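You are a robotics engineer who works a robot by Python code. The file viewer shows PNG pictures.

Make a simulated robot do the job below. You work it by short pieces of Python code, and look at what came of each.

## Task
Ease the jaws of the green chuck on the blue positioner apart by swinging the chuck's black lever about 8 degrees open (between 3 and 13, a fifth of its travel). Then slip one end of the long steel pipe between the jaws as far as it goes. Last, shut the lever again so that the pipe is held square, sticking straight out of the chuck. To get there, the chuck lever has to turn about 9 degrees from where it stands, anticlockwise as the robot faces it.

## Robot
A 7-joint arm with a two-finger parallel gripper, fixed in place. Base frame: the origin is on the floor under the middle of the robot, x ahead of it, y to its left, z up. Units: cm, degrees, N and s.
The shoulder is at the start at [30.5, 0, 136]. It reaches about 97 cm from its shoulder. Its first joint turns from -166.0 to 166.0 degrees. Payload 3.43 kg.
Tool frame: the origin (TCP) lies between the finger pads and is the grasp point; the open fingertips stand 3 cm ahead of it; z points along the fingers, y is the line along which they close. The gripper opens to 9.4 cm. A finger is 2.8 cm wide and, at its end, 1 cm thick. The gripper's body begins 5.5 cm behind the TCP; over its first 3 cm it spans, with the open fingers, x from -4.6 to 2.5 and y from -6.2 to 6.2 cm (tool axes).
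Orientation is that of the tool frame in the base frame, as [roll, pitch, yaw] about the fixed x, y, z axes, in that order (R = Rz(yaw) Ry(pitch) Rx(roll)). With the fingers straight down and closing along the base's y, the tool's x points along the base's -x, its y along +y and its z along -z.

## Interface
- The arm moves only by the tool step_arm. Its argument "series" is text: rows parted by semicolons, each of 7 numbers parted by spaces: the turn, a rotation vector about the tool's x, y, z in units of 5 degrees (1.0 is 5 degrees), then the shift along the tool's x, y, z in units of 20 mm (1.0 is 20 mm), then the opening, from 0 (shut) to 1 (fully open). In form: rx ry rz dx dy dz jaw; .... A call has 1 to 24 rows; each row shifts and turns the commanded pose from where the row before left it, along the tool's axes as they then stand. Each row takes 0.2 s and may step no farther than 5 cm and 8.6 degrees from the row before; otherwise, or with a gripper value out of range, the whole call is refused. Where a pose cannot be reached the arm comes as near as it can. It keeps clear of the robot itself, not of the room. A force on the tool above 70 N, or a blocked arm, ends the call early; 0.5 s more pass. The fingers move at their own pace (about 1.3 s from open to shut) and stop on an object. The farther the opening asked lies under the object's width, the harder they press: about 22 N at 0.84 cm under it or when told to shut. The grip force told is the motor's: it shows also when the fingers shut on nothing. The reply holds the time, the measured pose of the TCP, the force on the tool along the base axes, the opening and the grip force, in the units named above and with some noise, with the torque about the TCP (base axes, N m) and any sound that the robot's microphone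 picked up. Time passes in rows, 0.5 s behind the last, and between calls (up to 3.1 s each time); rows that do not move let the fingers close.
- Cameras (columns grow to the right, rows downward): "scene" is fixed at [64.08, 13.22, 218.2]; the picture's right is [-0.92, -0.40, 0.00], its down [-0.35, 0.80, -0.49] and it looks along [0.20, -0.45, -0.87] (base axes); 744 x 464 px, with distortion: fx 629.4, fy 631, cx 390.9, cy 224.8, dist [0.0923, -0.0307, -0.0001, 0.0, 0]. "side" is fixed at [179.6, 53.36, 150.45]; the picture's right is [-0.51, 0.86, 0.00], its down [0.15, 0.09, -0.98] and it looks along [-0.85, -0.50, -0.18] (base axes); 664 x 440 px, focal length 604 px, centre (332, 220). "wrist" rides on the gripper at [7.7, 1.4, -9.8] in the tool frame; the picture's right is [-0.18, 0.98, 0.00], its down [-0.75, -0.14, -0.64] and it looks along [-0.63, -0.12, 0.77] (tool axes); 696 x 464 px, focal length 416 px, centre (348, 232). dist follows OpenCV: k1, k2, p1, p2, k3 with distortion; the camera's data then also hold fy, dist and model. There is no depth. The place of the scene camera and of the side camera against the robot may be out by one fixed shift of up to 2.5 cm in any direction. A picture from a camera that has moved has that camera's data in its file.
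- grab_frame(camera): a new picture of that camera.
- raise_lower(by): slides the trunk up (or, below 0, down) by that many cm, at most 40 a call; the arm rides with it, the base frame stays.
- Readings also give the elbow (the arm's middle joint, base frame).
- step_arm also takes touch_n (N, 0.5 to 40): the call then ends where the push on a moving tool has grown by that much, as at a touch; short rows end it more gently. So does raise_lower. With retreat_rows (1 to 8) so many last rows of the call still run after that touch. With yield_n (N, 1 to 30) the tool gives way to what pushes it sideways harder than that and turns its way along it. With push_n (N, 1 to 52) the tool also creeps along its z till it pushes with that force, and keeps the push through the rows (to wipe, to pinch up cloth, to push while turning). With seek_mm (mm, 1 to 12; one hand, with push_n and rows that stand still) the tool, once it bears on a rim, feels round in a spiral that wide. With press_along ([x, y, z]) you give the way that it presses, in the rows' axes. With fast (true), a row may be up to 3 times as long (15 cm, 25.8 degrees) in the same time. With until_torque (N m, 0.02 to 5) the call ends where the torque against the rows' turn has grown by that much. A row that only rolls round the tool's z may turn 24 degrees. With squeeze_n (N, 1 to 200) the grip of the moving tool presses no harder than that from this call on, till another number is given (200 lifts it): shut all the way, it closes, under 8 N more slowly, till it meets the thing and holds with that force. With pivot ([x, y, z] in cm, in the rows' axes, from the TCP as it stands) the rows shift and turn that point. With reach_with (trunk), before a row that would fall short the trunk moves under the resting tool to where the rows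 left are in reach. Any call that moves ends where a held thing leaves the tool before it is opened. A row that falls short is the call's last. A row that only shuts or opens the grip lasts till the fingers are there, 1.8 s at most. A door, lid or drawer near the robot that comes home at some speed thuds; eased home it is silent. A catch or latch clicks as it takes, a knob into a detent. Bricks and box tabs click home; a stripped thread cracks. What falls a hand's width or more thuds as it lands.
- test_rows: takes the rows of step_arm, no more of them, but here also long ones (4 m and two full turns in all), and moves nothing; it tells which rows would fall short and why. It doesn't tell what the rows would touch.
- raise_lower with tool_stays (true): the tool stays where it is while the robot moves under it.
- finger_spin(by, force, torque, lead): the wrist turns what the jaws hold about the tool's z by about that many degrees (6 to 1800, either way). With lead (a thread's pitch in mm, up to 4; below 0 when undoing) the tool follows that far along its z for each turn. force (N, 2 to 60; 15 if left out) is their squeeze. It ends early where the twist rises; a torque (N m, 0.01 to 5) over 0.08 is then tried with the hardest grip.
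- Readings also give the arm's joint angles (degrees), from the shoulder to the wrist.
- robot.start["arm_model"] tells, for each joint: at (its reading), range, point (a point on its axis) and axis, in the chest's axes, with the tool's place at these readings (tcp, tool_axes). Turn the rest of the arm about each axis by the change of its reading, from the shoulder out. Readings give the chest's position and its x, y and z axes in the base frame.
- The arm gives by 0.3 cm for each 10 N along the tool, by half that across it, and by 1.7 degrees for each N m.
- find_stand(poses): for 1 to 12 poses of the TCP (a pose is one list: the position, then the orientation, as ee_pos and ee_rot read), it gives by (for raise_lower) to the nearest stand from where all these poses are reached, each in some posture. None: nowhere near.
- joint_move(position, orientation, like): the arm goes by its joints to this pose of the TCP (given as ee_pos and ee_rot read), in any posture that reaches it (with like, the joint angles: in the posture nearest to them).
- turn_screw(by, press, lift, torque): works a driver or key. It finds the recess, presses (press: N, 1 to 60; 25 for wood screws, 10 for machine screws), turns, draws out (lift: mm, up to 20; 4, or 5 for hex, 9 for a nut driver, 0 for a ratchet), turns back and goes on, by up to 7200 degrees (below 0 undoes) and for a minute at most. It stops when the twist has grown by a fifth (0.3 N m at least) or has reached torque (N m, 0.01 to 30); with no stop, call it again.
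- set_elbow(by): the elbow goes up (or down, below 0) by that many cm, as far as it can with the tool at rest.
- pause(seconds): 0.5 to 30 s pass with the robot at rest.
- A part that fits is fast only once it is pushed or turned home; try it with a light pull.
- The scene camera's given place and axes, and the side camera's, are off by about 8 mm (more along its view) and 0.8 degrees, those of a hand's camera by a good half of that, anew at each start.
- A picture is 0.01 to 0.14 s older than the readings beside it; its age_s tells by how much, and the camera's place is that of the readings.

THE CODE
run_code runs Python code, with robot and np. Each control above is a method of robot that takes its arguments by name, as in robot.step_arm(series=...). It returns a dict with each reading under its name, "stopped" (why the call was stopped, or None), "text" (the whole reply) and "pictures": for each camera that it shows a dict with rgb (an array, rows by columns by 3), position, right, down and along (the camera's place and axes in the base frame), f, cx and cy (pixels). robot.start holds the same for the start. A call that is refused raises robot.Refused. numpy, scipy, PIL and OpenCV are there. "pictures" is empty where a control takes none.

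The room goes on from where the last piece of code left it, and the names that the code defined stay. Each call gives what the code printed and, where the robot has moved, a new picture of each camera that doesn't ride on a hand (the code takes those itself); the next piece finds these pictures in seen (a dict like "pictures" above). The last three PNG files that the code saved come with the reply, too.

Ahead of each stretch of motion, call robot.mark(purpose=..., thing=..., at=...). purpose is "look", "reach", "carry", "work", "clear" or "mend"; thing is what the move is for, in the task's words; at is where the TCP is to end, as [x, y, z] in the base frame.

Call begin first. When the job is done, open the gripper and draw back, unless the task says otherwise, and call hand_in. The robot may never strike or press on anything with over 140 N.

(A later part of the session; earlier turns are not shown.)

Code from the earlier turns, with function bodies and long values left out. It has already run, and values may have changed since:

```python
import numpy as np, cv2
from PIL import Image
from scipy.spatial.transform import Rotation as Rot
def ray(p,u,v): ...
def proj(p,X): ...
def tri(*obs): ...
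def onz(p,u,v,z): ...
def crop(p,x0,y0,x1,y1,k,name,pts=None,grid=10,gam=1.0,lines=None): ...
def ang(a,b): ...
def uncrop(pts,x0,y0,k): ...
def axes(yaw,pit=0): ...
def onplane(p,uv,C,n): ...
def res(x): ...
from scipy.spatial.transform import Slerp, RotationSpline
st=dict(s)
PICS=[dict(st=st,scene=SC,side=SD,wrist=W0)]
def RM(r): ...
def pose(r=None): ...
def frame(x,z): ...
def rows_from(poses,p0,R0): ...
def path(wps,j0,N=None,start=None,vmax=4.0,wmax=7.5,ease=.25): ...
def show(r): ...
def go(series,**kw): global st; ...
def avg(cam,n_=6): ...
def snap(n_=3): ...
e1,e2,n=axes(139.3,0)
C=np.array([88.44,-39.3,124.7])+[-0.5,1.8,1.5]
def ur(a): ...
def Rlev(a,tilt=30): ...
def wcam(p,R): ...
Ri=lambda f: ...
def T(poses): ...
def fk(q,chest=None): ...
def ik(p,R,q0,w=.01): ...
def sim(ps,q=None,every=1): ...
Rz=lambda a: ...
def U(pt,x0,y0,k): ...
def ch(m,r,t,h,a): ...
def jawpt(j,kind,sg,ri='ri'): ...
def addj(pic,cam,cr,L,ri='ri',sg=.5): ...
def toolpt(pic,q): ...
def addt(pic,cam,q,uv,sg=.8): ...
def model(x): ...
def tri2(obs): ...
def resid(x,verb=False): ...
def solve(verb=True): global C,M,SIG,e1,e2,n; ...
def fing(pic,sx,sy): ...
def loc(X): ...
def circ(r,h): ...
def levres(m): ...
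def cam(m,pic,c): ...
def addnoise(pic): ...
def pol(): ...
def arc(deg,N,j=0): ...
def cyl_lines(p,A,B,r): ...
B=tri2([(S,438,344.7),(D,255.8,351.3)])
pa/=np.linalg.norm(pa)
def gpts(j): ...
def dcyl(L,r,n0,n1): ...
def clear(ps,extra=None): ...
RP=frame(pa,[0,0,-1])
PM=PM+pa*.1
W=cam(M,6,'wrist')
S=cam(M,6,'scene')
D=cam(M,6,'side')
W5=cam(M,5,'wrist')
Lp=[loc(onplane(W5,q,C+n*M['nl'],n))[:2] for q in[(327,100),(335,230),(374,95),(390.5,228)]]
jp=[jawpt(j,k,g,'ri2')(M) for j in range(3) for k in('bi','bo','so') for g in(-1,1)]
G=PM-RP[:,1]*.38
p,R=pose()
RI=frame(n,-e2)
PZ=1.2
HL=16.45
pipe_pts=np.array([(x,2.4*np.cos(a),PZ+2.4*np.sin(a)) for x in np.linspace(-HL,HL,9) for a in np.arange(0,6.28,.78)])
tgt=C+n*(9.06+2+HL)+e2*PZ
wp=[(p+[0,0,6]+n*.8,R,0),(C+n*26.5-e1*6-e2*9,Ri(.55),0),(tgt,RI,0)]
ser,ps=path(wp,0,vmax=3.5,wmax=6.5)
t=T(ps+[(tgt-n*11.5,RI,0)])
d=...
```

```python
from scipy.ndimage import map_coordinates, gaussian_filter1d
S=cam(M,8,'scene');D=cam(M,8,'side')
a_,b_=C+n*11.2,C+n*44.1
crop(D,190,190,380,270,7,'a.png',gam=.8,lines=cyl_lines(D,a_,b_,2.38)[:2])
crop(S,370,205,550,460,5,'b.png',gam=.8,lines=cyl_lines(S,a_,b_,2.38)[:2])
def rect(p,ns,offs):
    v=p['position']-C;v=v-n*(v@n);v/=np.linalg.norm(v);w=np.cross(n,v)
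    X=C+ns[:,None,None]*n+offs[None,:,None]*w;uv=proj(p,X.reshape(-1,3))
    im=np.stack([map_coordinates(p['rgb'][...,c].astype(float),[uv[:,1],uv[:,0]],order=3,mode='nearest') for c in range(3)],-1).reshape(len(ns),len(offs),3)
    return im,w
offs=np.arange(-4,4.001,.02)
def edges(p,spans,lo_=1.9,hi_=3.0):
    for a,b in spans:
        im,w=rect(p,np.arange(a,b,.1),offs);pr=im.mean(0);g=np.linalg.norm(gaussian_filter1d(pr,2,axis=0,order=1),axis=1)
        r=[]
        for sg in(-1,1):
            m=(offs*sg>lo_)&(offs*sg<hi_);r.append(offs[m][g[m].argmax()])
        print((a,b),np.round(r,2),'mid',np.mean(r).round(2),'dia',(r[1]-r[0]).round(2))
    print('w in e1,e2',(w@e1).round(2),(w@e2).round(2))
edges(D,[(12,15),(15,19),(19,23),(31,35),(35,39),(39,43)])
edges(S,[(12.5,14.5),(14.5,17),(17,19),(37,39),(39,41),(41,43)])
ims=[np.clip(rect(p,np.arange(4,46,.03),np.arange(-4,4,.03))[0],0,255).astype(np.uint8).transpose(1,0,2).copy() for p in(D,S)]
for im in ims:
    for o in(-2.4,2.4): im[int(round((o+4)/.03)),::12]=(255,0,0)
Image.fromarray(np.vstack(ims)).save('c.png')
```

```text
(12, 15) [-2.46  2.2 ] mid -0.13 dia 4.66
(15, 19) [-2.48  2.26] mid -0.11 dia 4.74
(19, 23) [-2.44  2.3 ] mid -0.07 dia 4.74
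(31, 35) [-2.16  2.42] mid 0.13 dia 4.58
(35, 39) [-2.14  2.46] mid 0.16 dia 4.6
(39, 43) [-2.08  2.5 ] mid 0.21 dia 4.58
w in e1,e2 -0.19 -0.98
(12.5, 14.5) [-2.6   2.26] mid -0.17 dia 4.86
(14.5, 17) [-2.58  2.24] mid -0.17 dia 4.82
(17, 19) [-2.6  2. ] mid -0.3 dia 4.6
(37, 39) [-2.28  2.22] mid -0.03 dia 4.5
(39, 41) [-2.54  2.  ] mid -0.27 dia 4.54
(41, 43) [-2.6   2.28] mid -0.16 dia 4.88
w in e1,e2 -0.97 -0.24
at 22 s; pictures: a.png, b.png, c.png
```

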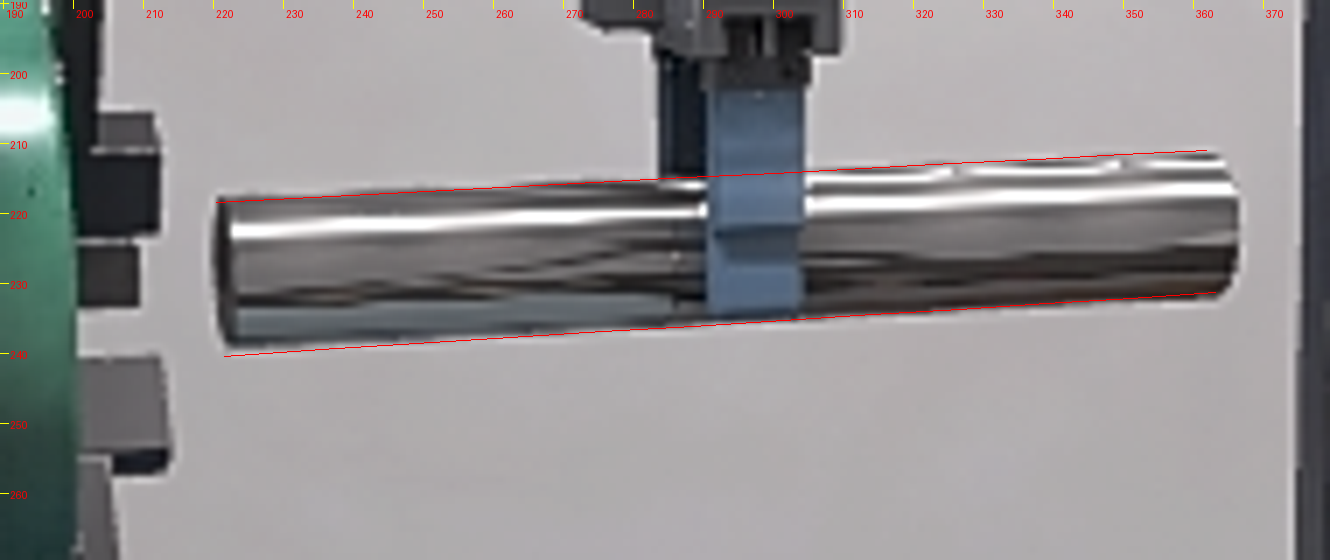

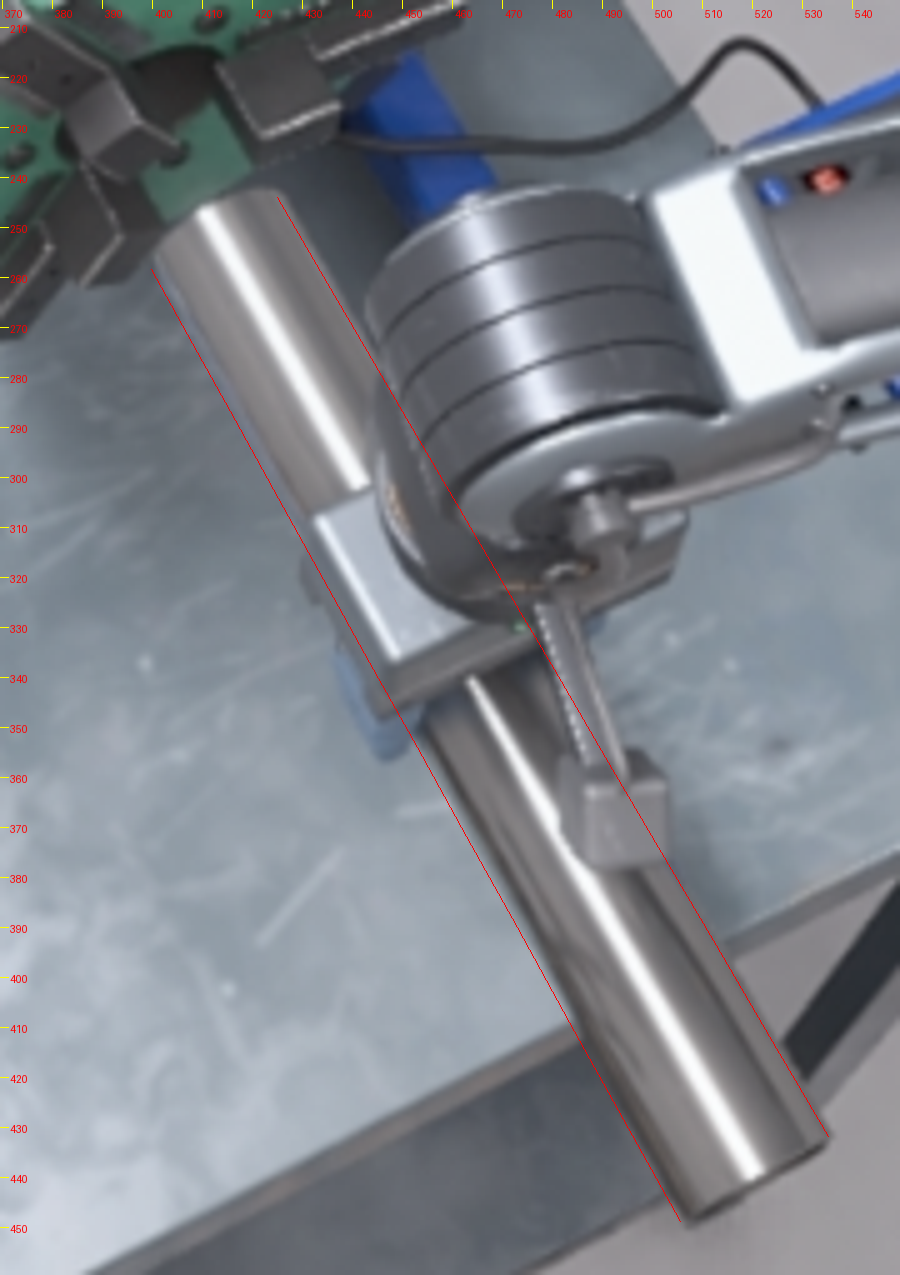

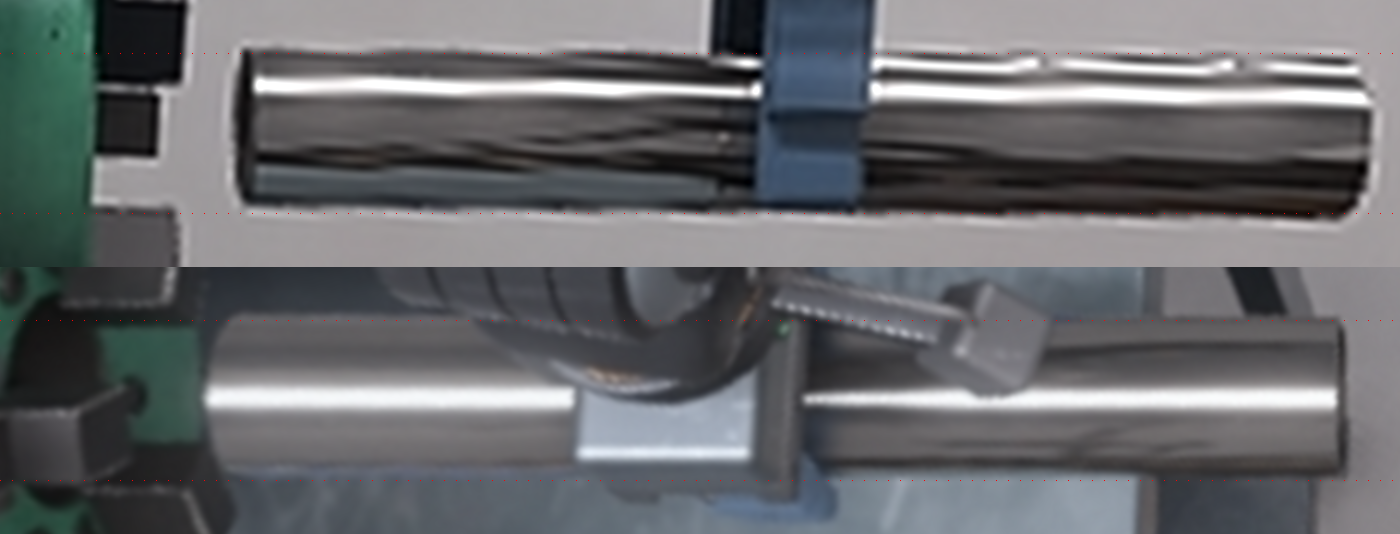

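```python
p,R=pose();l=loc(p)
dirp=n+e1*(.218-.147)/30+e2*(-.175-.155)/30;dirp/=np.linalg.norm(dirp)
Q=Rot.from_rotvec(np.cross(dirp,n)).as_matrix();RI2=Q@R
p1=p-e1*.186+e2*.03
sl=Slerp([0,1],Rot.from_matrix([R,RI2]))
adv=np.cumsum([.4,.45,.45,.35,.3,.3,.3,.35,.45,.45,.4]);ps=[]
for i,a in enumerate(adv):
    f=min(1,(i+1)/2);ps.append((p+(p1-p)*f-n*a,Ri(f),0))
robot.mark(purpose='carry',thing="long steel pipe",at=(p1-n*11.2).round(1).tolist())
go(rows_from(ps,p,R),touch_n=5);d=snap(6);print(loc(ps[-1][0]),loc(pose()[0]))
k=len(PICS)-1;S=cam(M,k,'scene');D=cam(M,k,'side')
edges(D,[(10,13),(13,17),(27,31),(31,35),(35,39)])
edges(S,[(10.5,12.5),(12.5,14),(35,37),(37,39)])
def rim(k):
    ims=[np.clip(rect(p,np.arange(4,46,.03),np.arange(-4,4,.03))[0],0,255).astype(np.uint8).transpose(1,0,2).copy() for p in(cam(M,k,'side'),cam(M,k,'scene'))]
    for im in ims:
        for o in(-2.4,2.4): im[int(round((o+4)/.03)),::12]=(255,0,0)
    Image.fromarray(np.vstack(ims)).save('c.png')
rim(k)
```

```text
{'stopped': None, 'time': 25.0, 'ee_pos': [71.81, -22.06, 128.41], 'ee_rot': [-180.0, -0.3, 139.0], 'wrist_force': [0.2, -0.3, -5.1], 'wrist_torque': [-0.02, -0.02, 0.01], 'grip_width': 4.85, 'grip_force': 21.8, 'joint angles': [81.8, 102.9, -80.0, 113.1, -73.9, 94.0, -105.9], 'elbow': [39.73, -38.35, 145.58], 'chest position': [30.67, -0.09, 135.96]}
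{"joints allow a turn about the tool's z of": [60.0, -70.0]}
pic 9
[-0.13288714  1.3421296  23.49938925] [-0.16120444  1.39904487 23.35323994]
(10, 13) [-2.36  2.34] mid -0.01 dia 4.7
(13, 17) [-2.38  2.34] mid -0.02 dia 4.72
(27, 31) [-1.98  2.32] mid 0.17 dia 4.3
(31, 35) [-2.    2.32] mid 0.16 dia 4.32
(35, 39) [-1.98  2.32] mid 0.17 dia 4.3
w in e1,e2 -0.19 -0.98
(10.5, 12.5) [-2.34  2.48] mid 0.07 dia 4.82
(12.5, 14) [-2.62  2.22] mid -0.2 dia 4.84
(35, 37) [-2.16  2.32] mid 0.08 dia 4.48
(37, 39) [-2.36  2.36] mid 0.0 dia 4.72
w in e1,e2 -0.97 -0.24
at 25 s; pictures: scene, side, w.png, c.png
```

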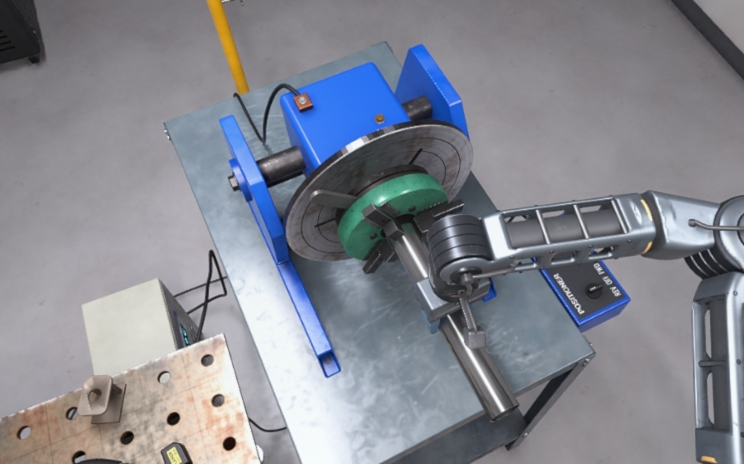

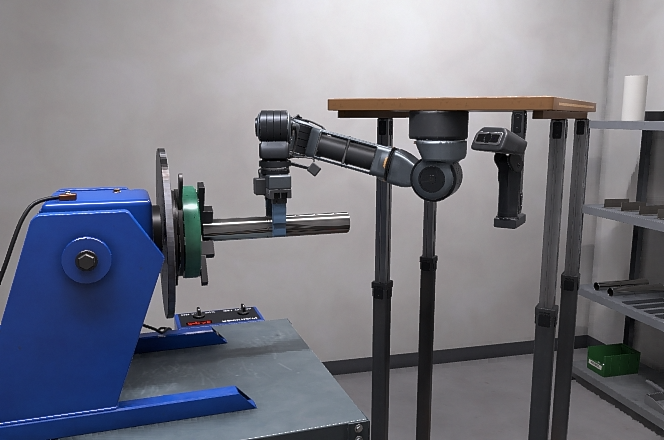

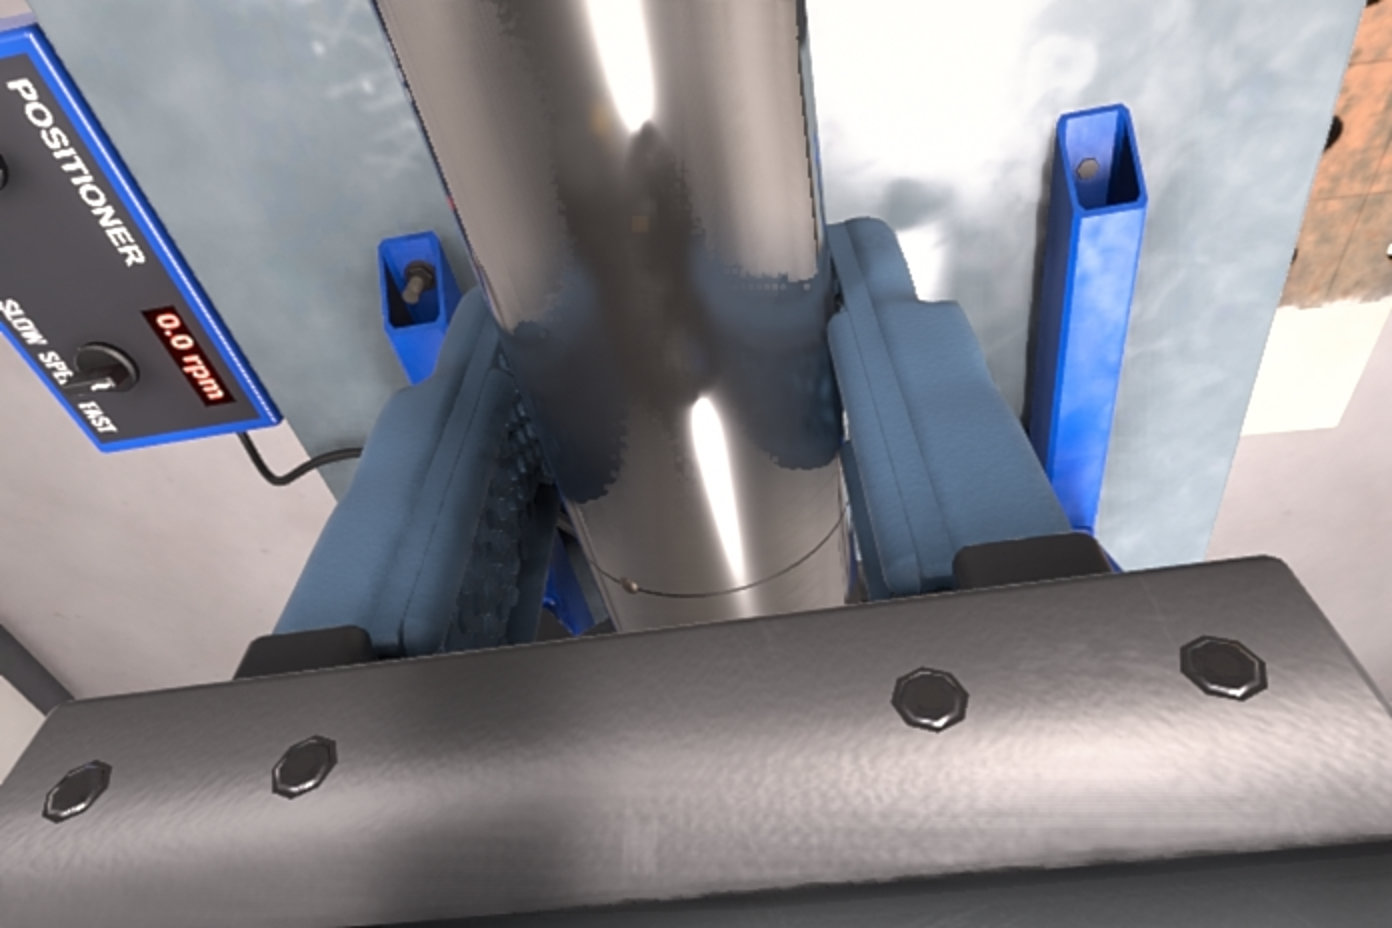

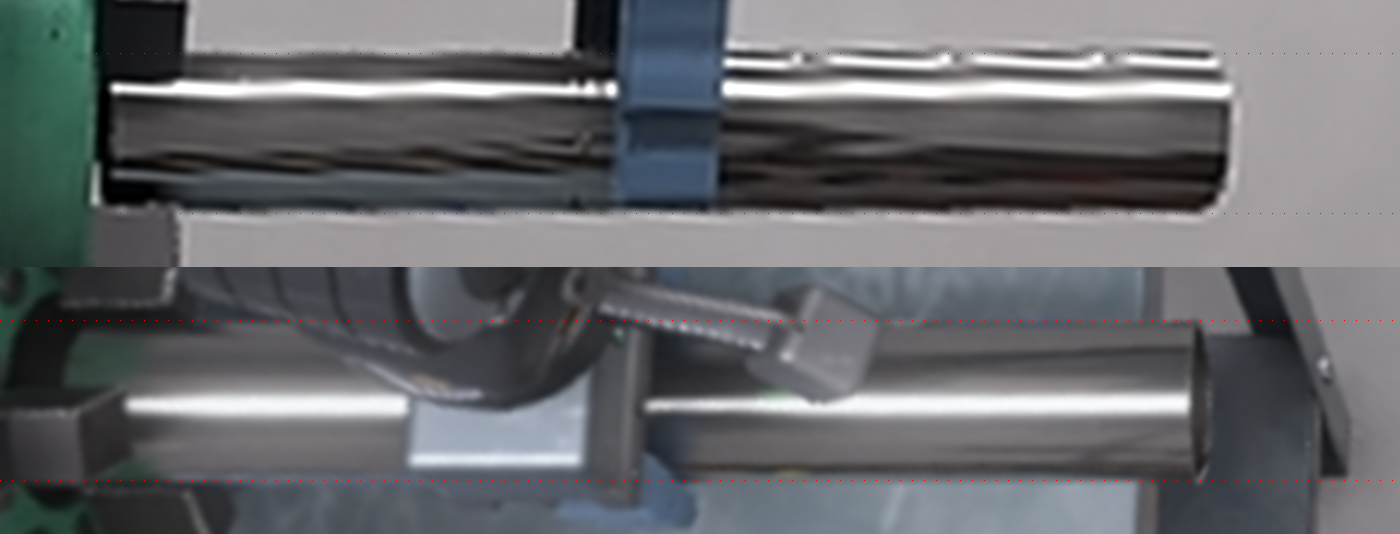

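```python
p,R=pose()
adv=np.cumsum([.2]*8+[.42]*10+[.25]*6);ps=[(p-n*a,R,0) for a in adv]
robot.mark(purpose='work',thing="long steel pipe",at=ps[-1][0].round(1).tolist())
go(rows_from(ps,p,R),touch_n=7);d=snap(6);print(loc(ps[-1][0]),loc(pose()[0]));print(st['text'])
F=np.array(st['wrist_force']);Tq=np.array(st['wrist_torque']);print('F',np.round([F@e1,F@e2,F@n],1),'T',np.round([Tq@e1,Tq@e2,Tq@n],2))
k=len(PICS)-1;rim(k)
```

```text
{'stopped': None, 'time': 30.2, 'ee_pos': [77.27, -26.85, 128.37], 'ee_rot': [179.9, -0.3, 139.0], 'wrist_force': [0.6, -0.2, -4.8], 'wrist_torque': [-0.02, -0.04, 0.01], 'grip_width': 4.85, 'grip_force': 22.0, 'joint angles': [77.1, 101.9, -82.6, 99.1, -76.7, 95.3, -115.4], 'elbow': [43.21, -37.19, 144.59], 'chest position': [30.68, -0.11, 135.96]}
{"joints allow a turn about the tool's z of": [120.0, -50.0]}
pic 10
[-0.16120444  1.39904487 16.05323994] [-0.12950503  1.33717732 16.09015055]
time: 30.2
ee_pos: [77.27, -26.85, 128.37]
ee_rot: [179.9, -0.3, 139.0]
wrist_force: [0.6, -0.2, -4.8]
wrist_torque: [-0.02, -0.04, 0.01]
grip_width: 4.85
grip_force: 22.0
joint angles: [77.1, 101.9, -82.6, 99.1, -76.7, 95.3, -115.4]
elbow: [43.21, -37.19, 144.59]
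joints allow a turn about the tool's z of: [120.0, -50.0]
trunk travel left (down, up): [-47.5, 1.5]
chest position: [30.68, -0.11, 135.96]
chest axes: [[1.0, 0.0, -0.0016], [0.0, 1.0, 0.0008], [0.0016, -0.0008, 1.0]]
F [-0.2 -4.8 -0.6] T [ 0.04  0.01 -0.01]
at 30 s; pictures: scene, side, w.png, c.png
```

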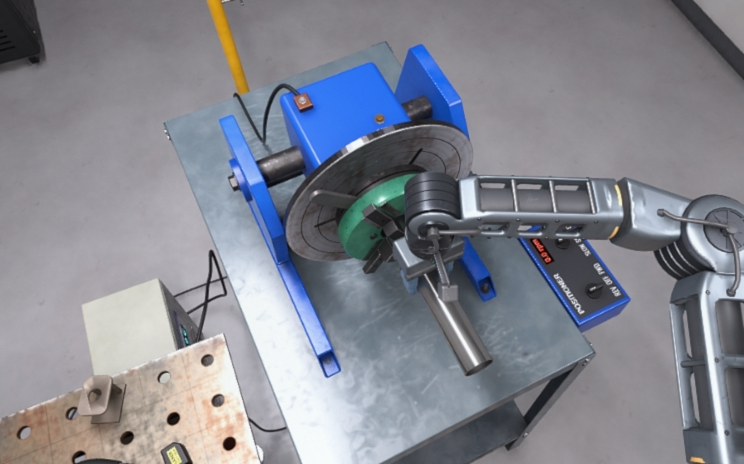

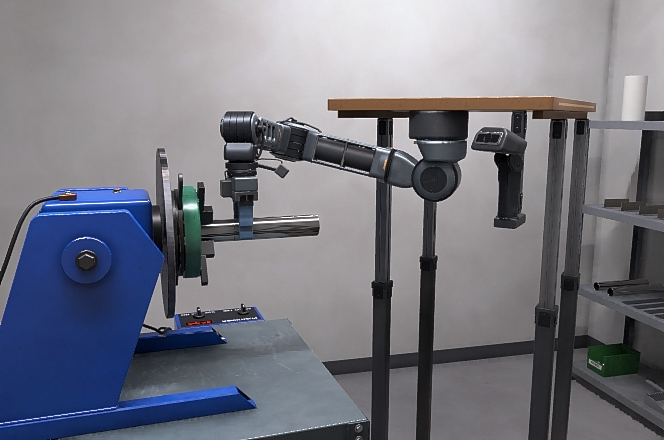

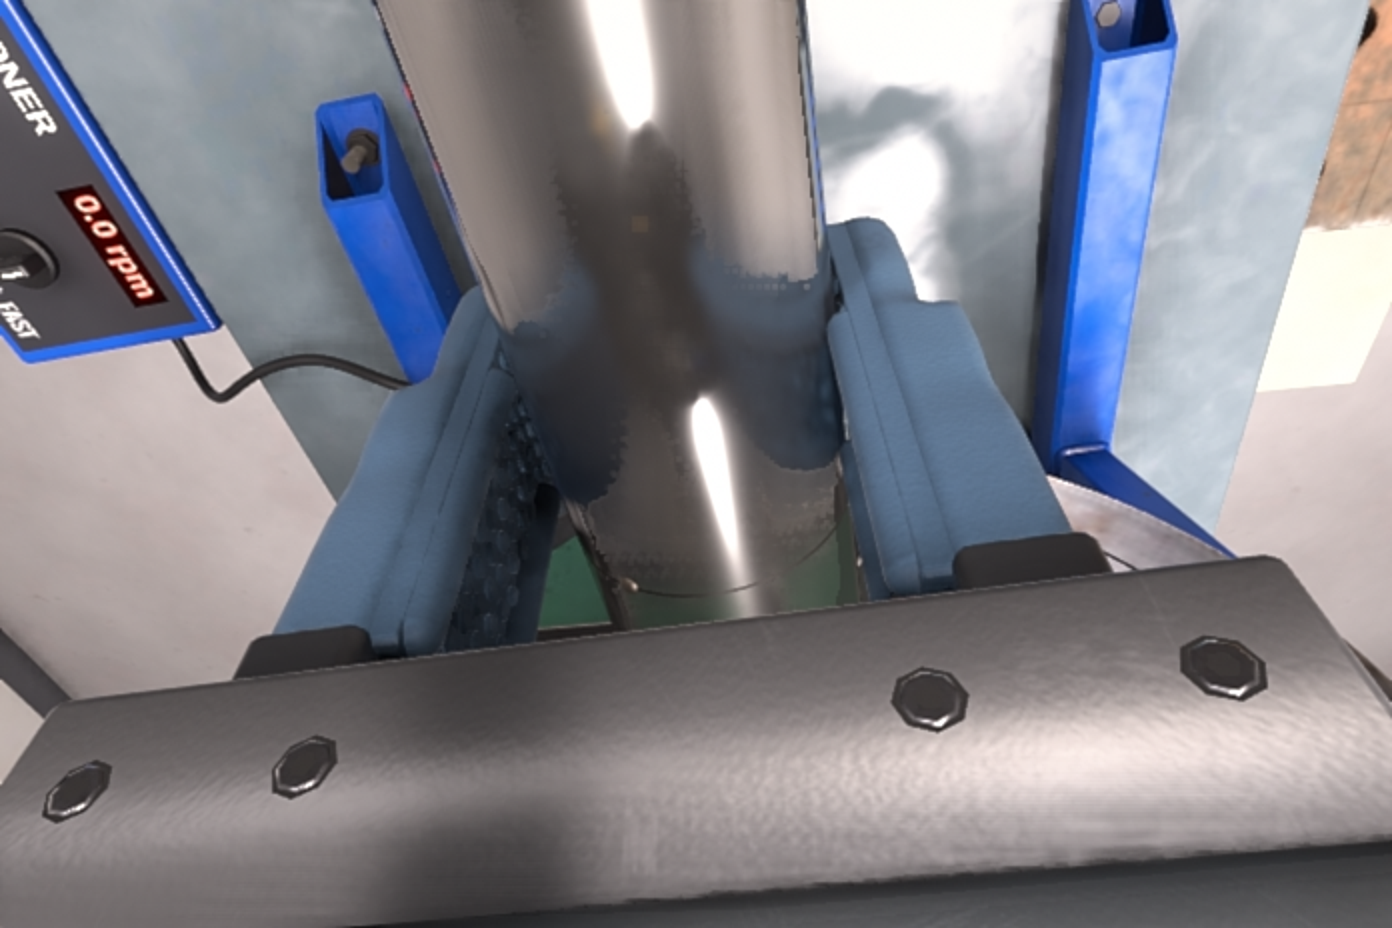

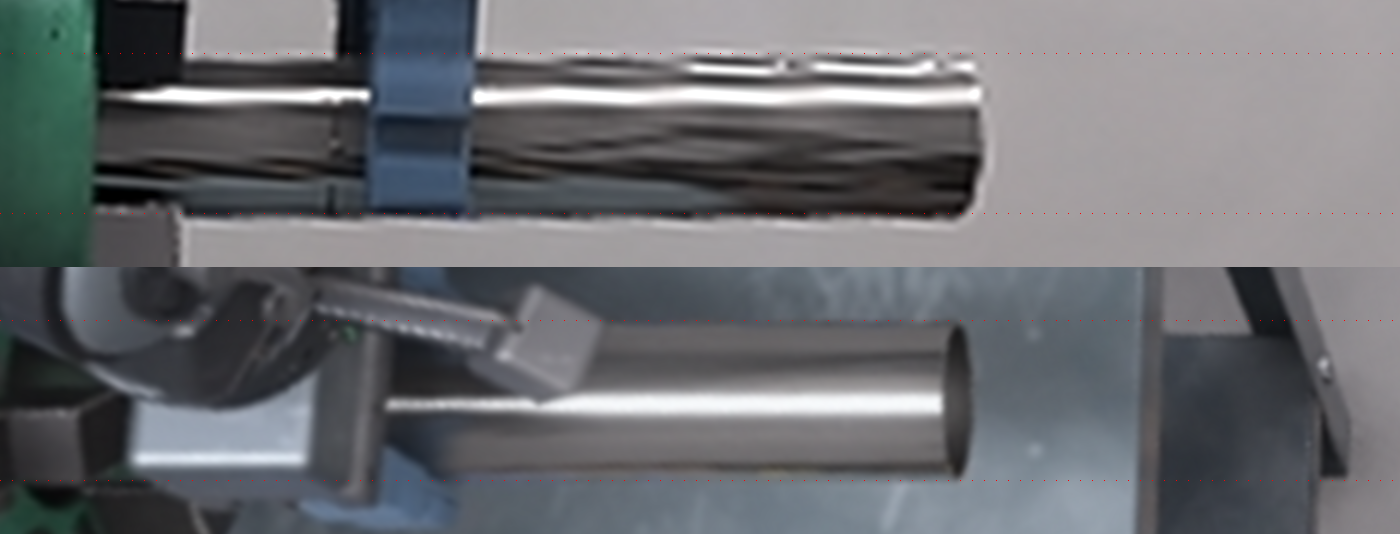

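```python
def FT():
    F=np.array(st['wrist_force']);Tq=np.array(st['wrist_torque']);print('loc',loc(pose()[0]).round(2),'F',np.round([F@e1,F@e2,F@n],1),'T',np.round([Tq@e1,Tq@e2,Tq@n],2))
p,R=pose()
adv=np.cumsum([.2]*17);ps=[(p-n*a+e2*a*.03,R,0) for a in adv]
robot.mark(purpose='work',thing="long steel pipe",at=ps[-1][0].round(1).tolist())
go(rows_from(ps,p,R),touch_n=7);d=snap(6);print(st['text']);FT()
k=len(PICS)-1;rim(k)
crop(d['side'],150,140,330,290,6,'a.png',gam=.7)
```

```text
{'stopped': "stopped in row 9: the force on the tool changed by as much as was asked; the commanded pose now lies on the row's line, as far along as the tool got", 'time': 32.6, 'ee_pos': [78.35, -27.61, 128.36], 'ee_rot': [180.0, -0.3, 138.8], 'wrist_force': [-1.1, 0.8, -5.2], 'wrist_torque': [0.06, 0.01, -0.03], 'grip_width': 4.85, 'grip_force': 21.6, 'joint angles': [75.9, 101.9, -83.0, 96.2, -77.1, 95.6, -117.1], 'elbow': [43.52, -37.41, 144.81], 'chest position': [30.68, -0.09, 135.96]}
{"joints allow a turn about the tool's z of": [140.0, -50.0], 'stopped in row 9': "the force on the tool changed by as much as was asked; the commanded pose now lies on the row's line, as far along as the tool got"}
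pic 11
time: 32.6
ee_pos: [78.35, -27.61, 128.36]
ee_rot: [180.0, -0.3, 138.8]
wrist_force: [-1.1, 0.8, -5.2]
wrist_torque: [0.06, 0.01, -0.03]
grip_width: 4.85
grip_force: 21.6
joint angles: [75.9, 101.9, -83.0, 96.2, -77.1, 95.6, -117.1]
elbow: [43.52, -37.41, 144.81]
joints allow a turn about the tool's z of: [140.0, -50.0]
trunk travel left (down, up): [-47.5, 1.5]
chest position: [30.68, -0.09, 135.96]
chest axes: [[1.0, 0.0, -0.0015], [0.0, 1.0, 0.0007], [0.0015, -0.0007, 1.0]]
stopped in row 9: the force on the tool changed by as much as was asked; the commanded pose now lies on the row's line, as far along as the tool got
loc [-0.26  1.32 14.78] F [ 0.1 -5.2  1.4] T [-0.05 -0.03 -0.04]
at 33 s; pictures: scene, side, w.png, c.png, a.png
```

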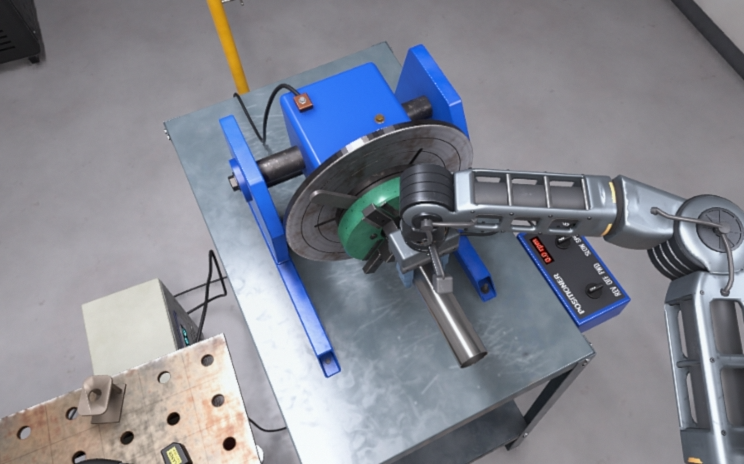

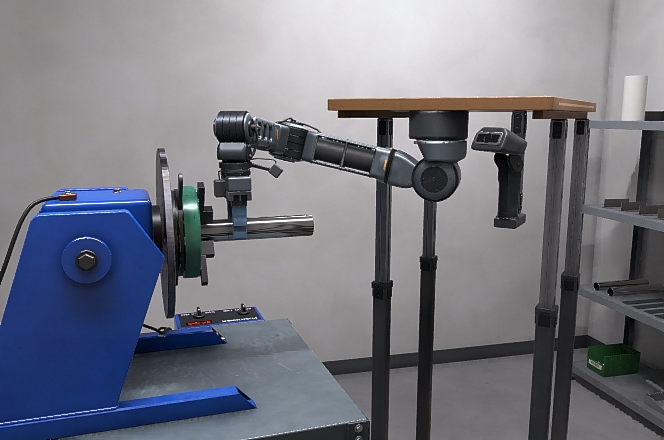

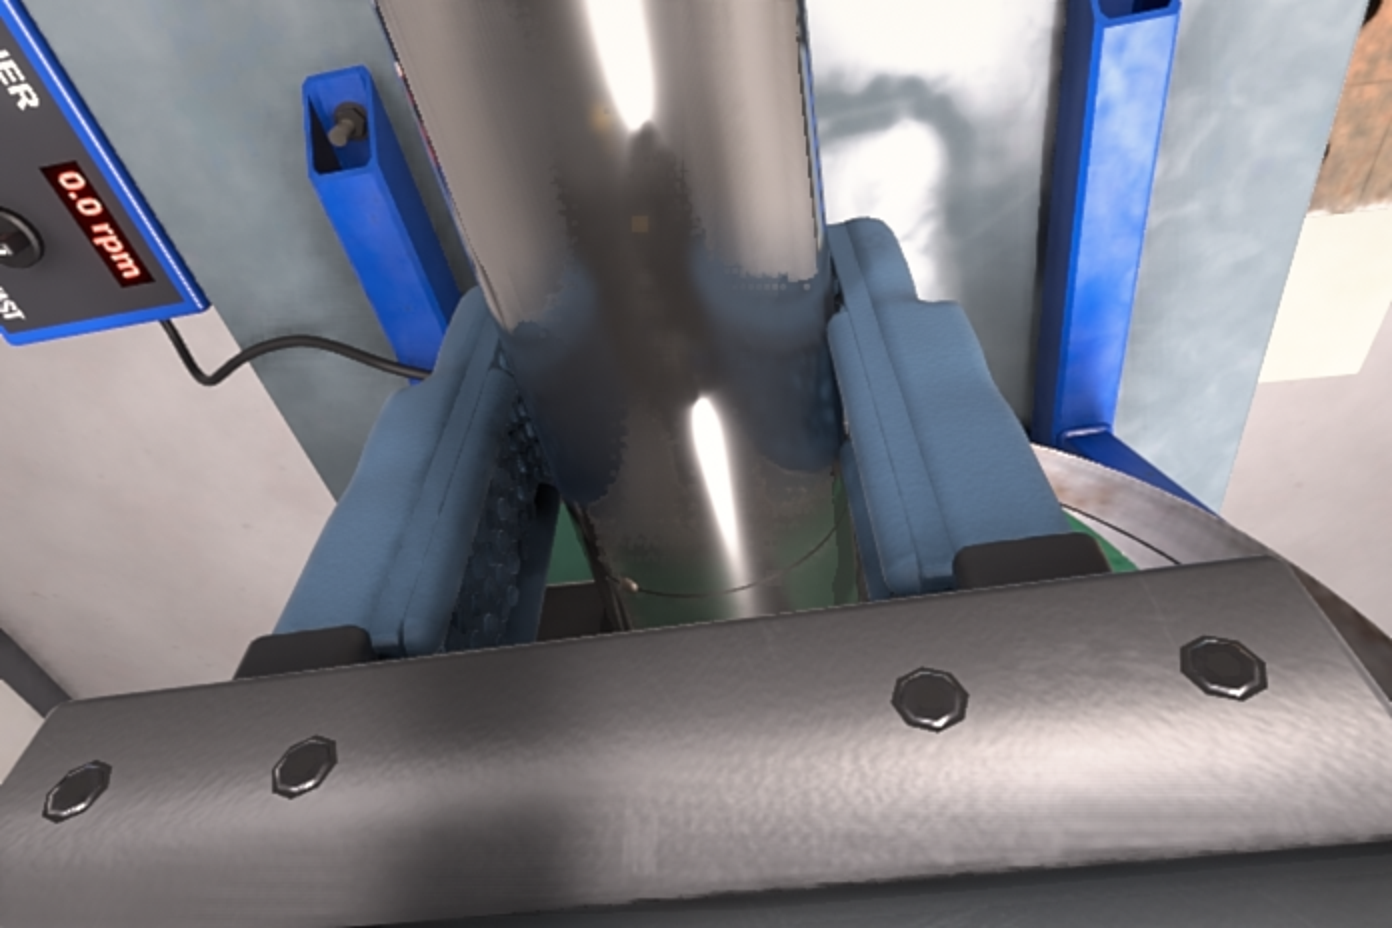

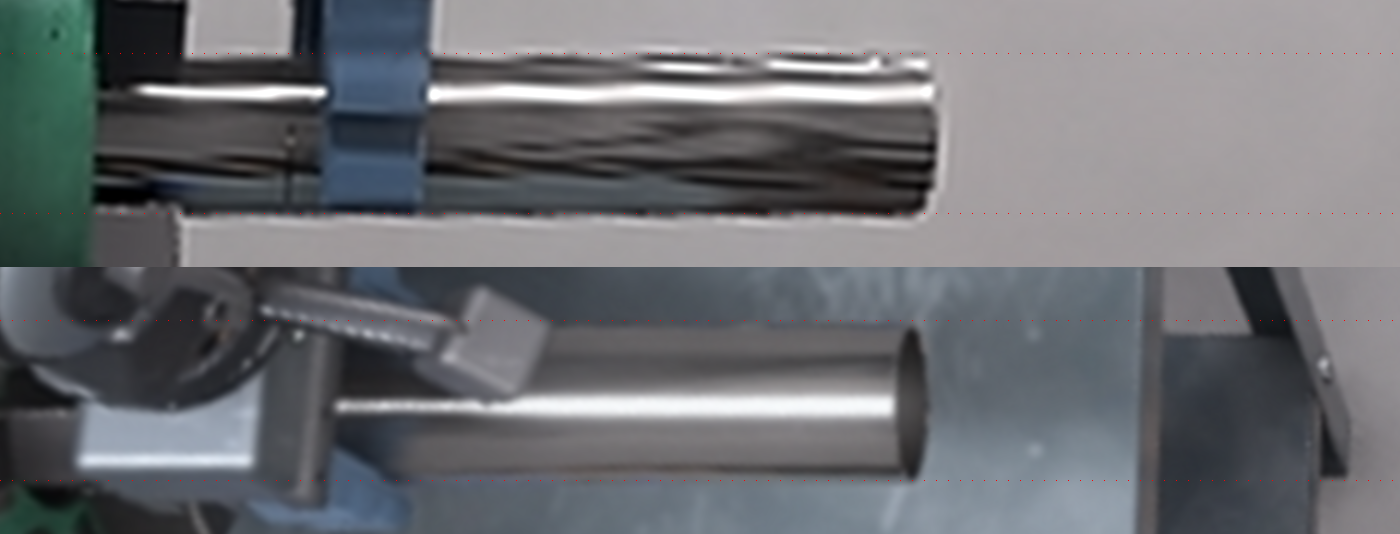

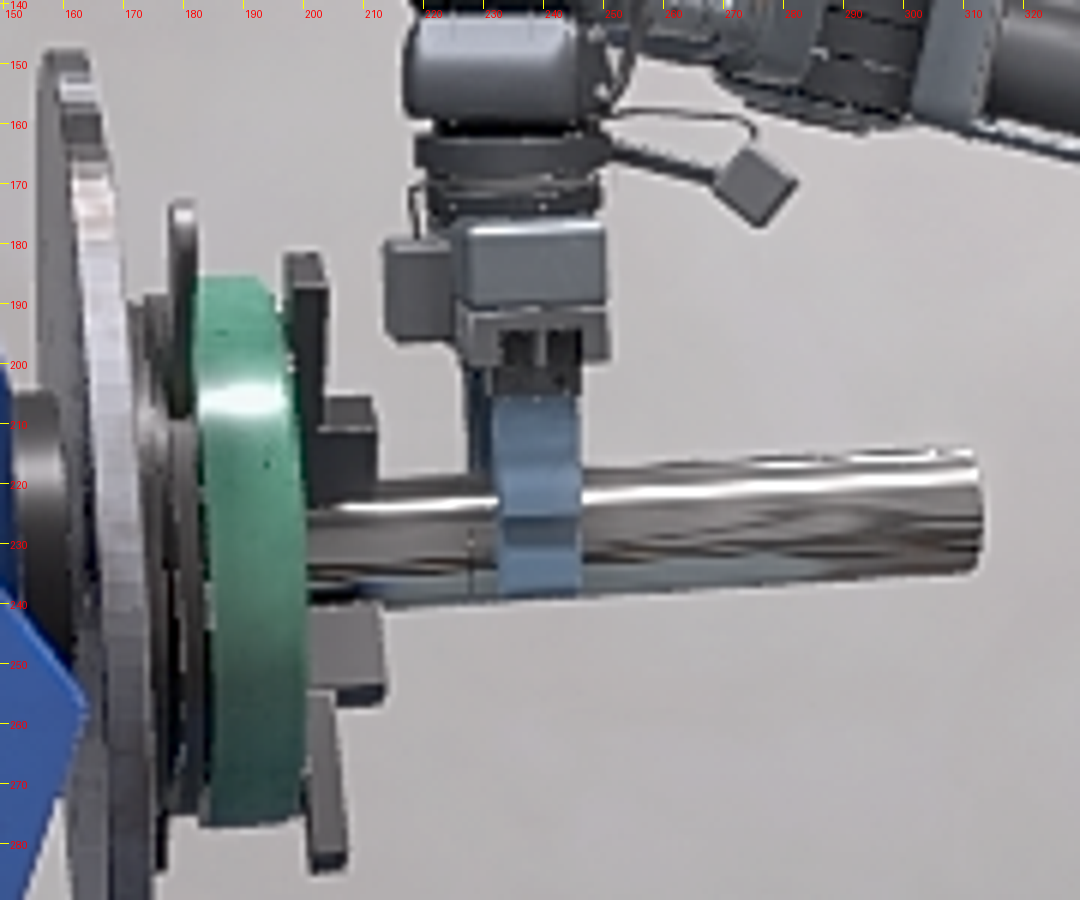

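```python
p,R=pose()
ps=[(p-n*a,R,0) for a in(.11,.22,.22,.22)]
robot.mark(purpose='work',thing="long steel pipe",at=ps[-1][0].round(1).tolist())
go(rows_from(ps,p,R));d=snap(6);FT()
def pend(k):
    D=cam(M,k,'side');ns=np.arange(27,38,.02);im,_=rect(D,ns,np.arange(.3,1.6,.1));g=gaussian_filter1d(im.mean((1,2)),3,order=1);return ns[g.argmax()].round(2)
print([pend(k) for k in(10,11,12)])
```

```text
{'stopped': None, 'time': 33.4, 'ee_pos': [78.36, -27.6, 128.35], 'ee_rot': [180.0, -0.4, 138.7], 'wrist_force': [-7.9, 5.1, -4.6], 'wrist_torque': [-0.05, -0.09, -0.1], 'grip_width': 4.85, 'grip_force': 21.5, 'joint angles': [75.9, 101.8, -83.0, 96.1, -77.2, 95.6, -117.1], 'elbow': [43.98, -37.03, 144.85], 'chest position': [30.64, -0.05, 135.97]}
{'mean force': [-7.04, 4.97, -5.62], "joints allow a turn about the tool's z of": [140.0, -50.0]}
pic 12
loc [-0.28  1.31 14.78] F [ 1.3 -4.6  9.3] T [ 0.1  -0.1  -0.02]
[np.float64(33.44), np.float64(32.08), np.float64(32.08)]
at 33 s; pictures: scene, side, w.png
```

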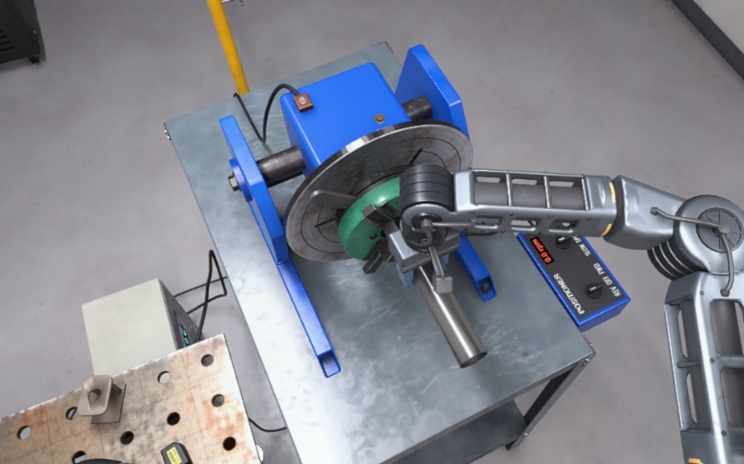

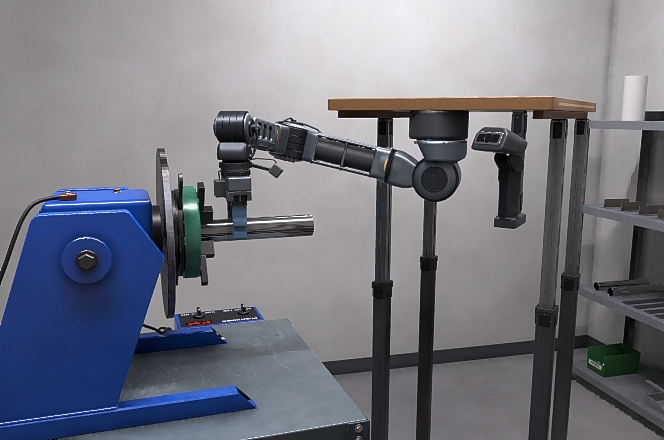

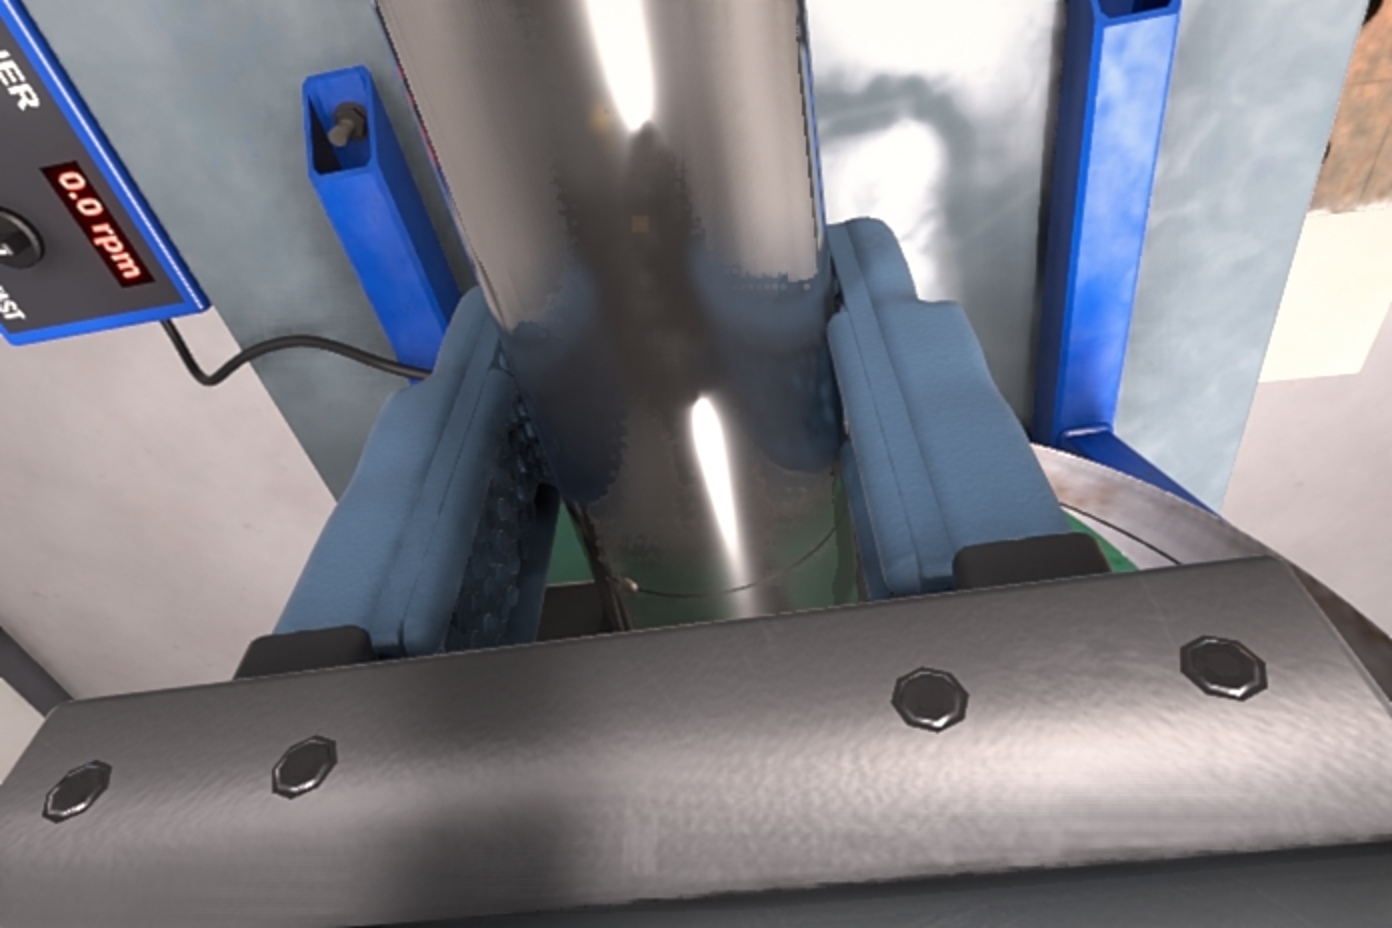

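```python
p,R=pose();piv=C+n*5.2;dn=ur(293);axr=np.cross(n,dn)
def tilt(p,R,angs):
    out=[]
    for a in np.radians(angs):
        Q=Rot.from_rotvec(axr*a).as_matrix();out.append((piv+Q@(p-piv)+n*(2.4*np.sin(a)-6.9*(1-np.cos(a)))*.9,Q@R,0))
    return out
robot.mark(purpose='carry',thing="long steel pipe",at=tilt(p,R,[6])[0][0].round(1).tolist())
go(rows_from([(p+n*.17,R,0)],p,R));FT()
p,R=pose();ps=tilt(p,R,np.linspace(0,7.2,10)[1:])
go(rows_from(ps,p,R),touch_n=3.5);FT();d=snap(4);k=len(PICS)-1;rim(k)
crop(d['side'],150,140,330,290,6,'a.png',gam=.7)
```

```text
{'stopped': None, 'time': 33.9, 'ee_pos': [78.34, -27.62, 128.32], 'ee_rot': [180.0, -0.3, 138.8], 'wrist_force': [-2.8, 1.2, -4.3], 'wrist_torque': [-0.05, -0.08, -0.06], 'grip_width': 4.85, 'grip_force': 21.9, 'joint angles': [76.0, 101.8, -83.0, 96.3, -77.3, 95.5, -117.1], 'elbow': [43.77, -37.2, 144.64], 'chest position': [30.67, -0.09, 135.97]}
{"joints allow a turn about the tool's z of": [140.0, -50.0]}
loc [-0.25  1.28 14.78] F [ 0.9 -4.3  2.9] T [ 0.09 -0.06 -0.01]
{'stopped': "stopped in row 7: the force on the tool changed by as much as was asked; the commanded pose now lies on the row's line, as far along as the tool got", 'time': 35.7, 'ee_pos': [78.01, -27.71, 127.8], 'ee_rot': [179.8, 3.2, 140.3], 'wrist_force': [-2.5, 2.0, -4.3], 'wrist_torque': [0.0, -0.04, -0.02], 'grip_width': 4.85, 'grip_force': 21.2, 'joint angles': [77.5, 101.6, -83.0, 99.7, -80.2, 93.2, -117.1], 'elbow': [42.87, -38.2, 144.6], 'chest position': [30.66, -0.08, 135.97]}
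{"joints allow a turn about the tool's z of": [160.0, -50.0], 'stopped in row 7': "the force on the tool changed by as much as was asked; the commanded pose now lies on the row's line, as far along as the tool got"}
loc [ 0.03  0.76 14.97] F [ 0.1 -4.3  3.2] T [ 0.03 -0.02 -0.03]
pic 13
at 36 s; pictures: scene, side, w.png, c.png, a.png
```

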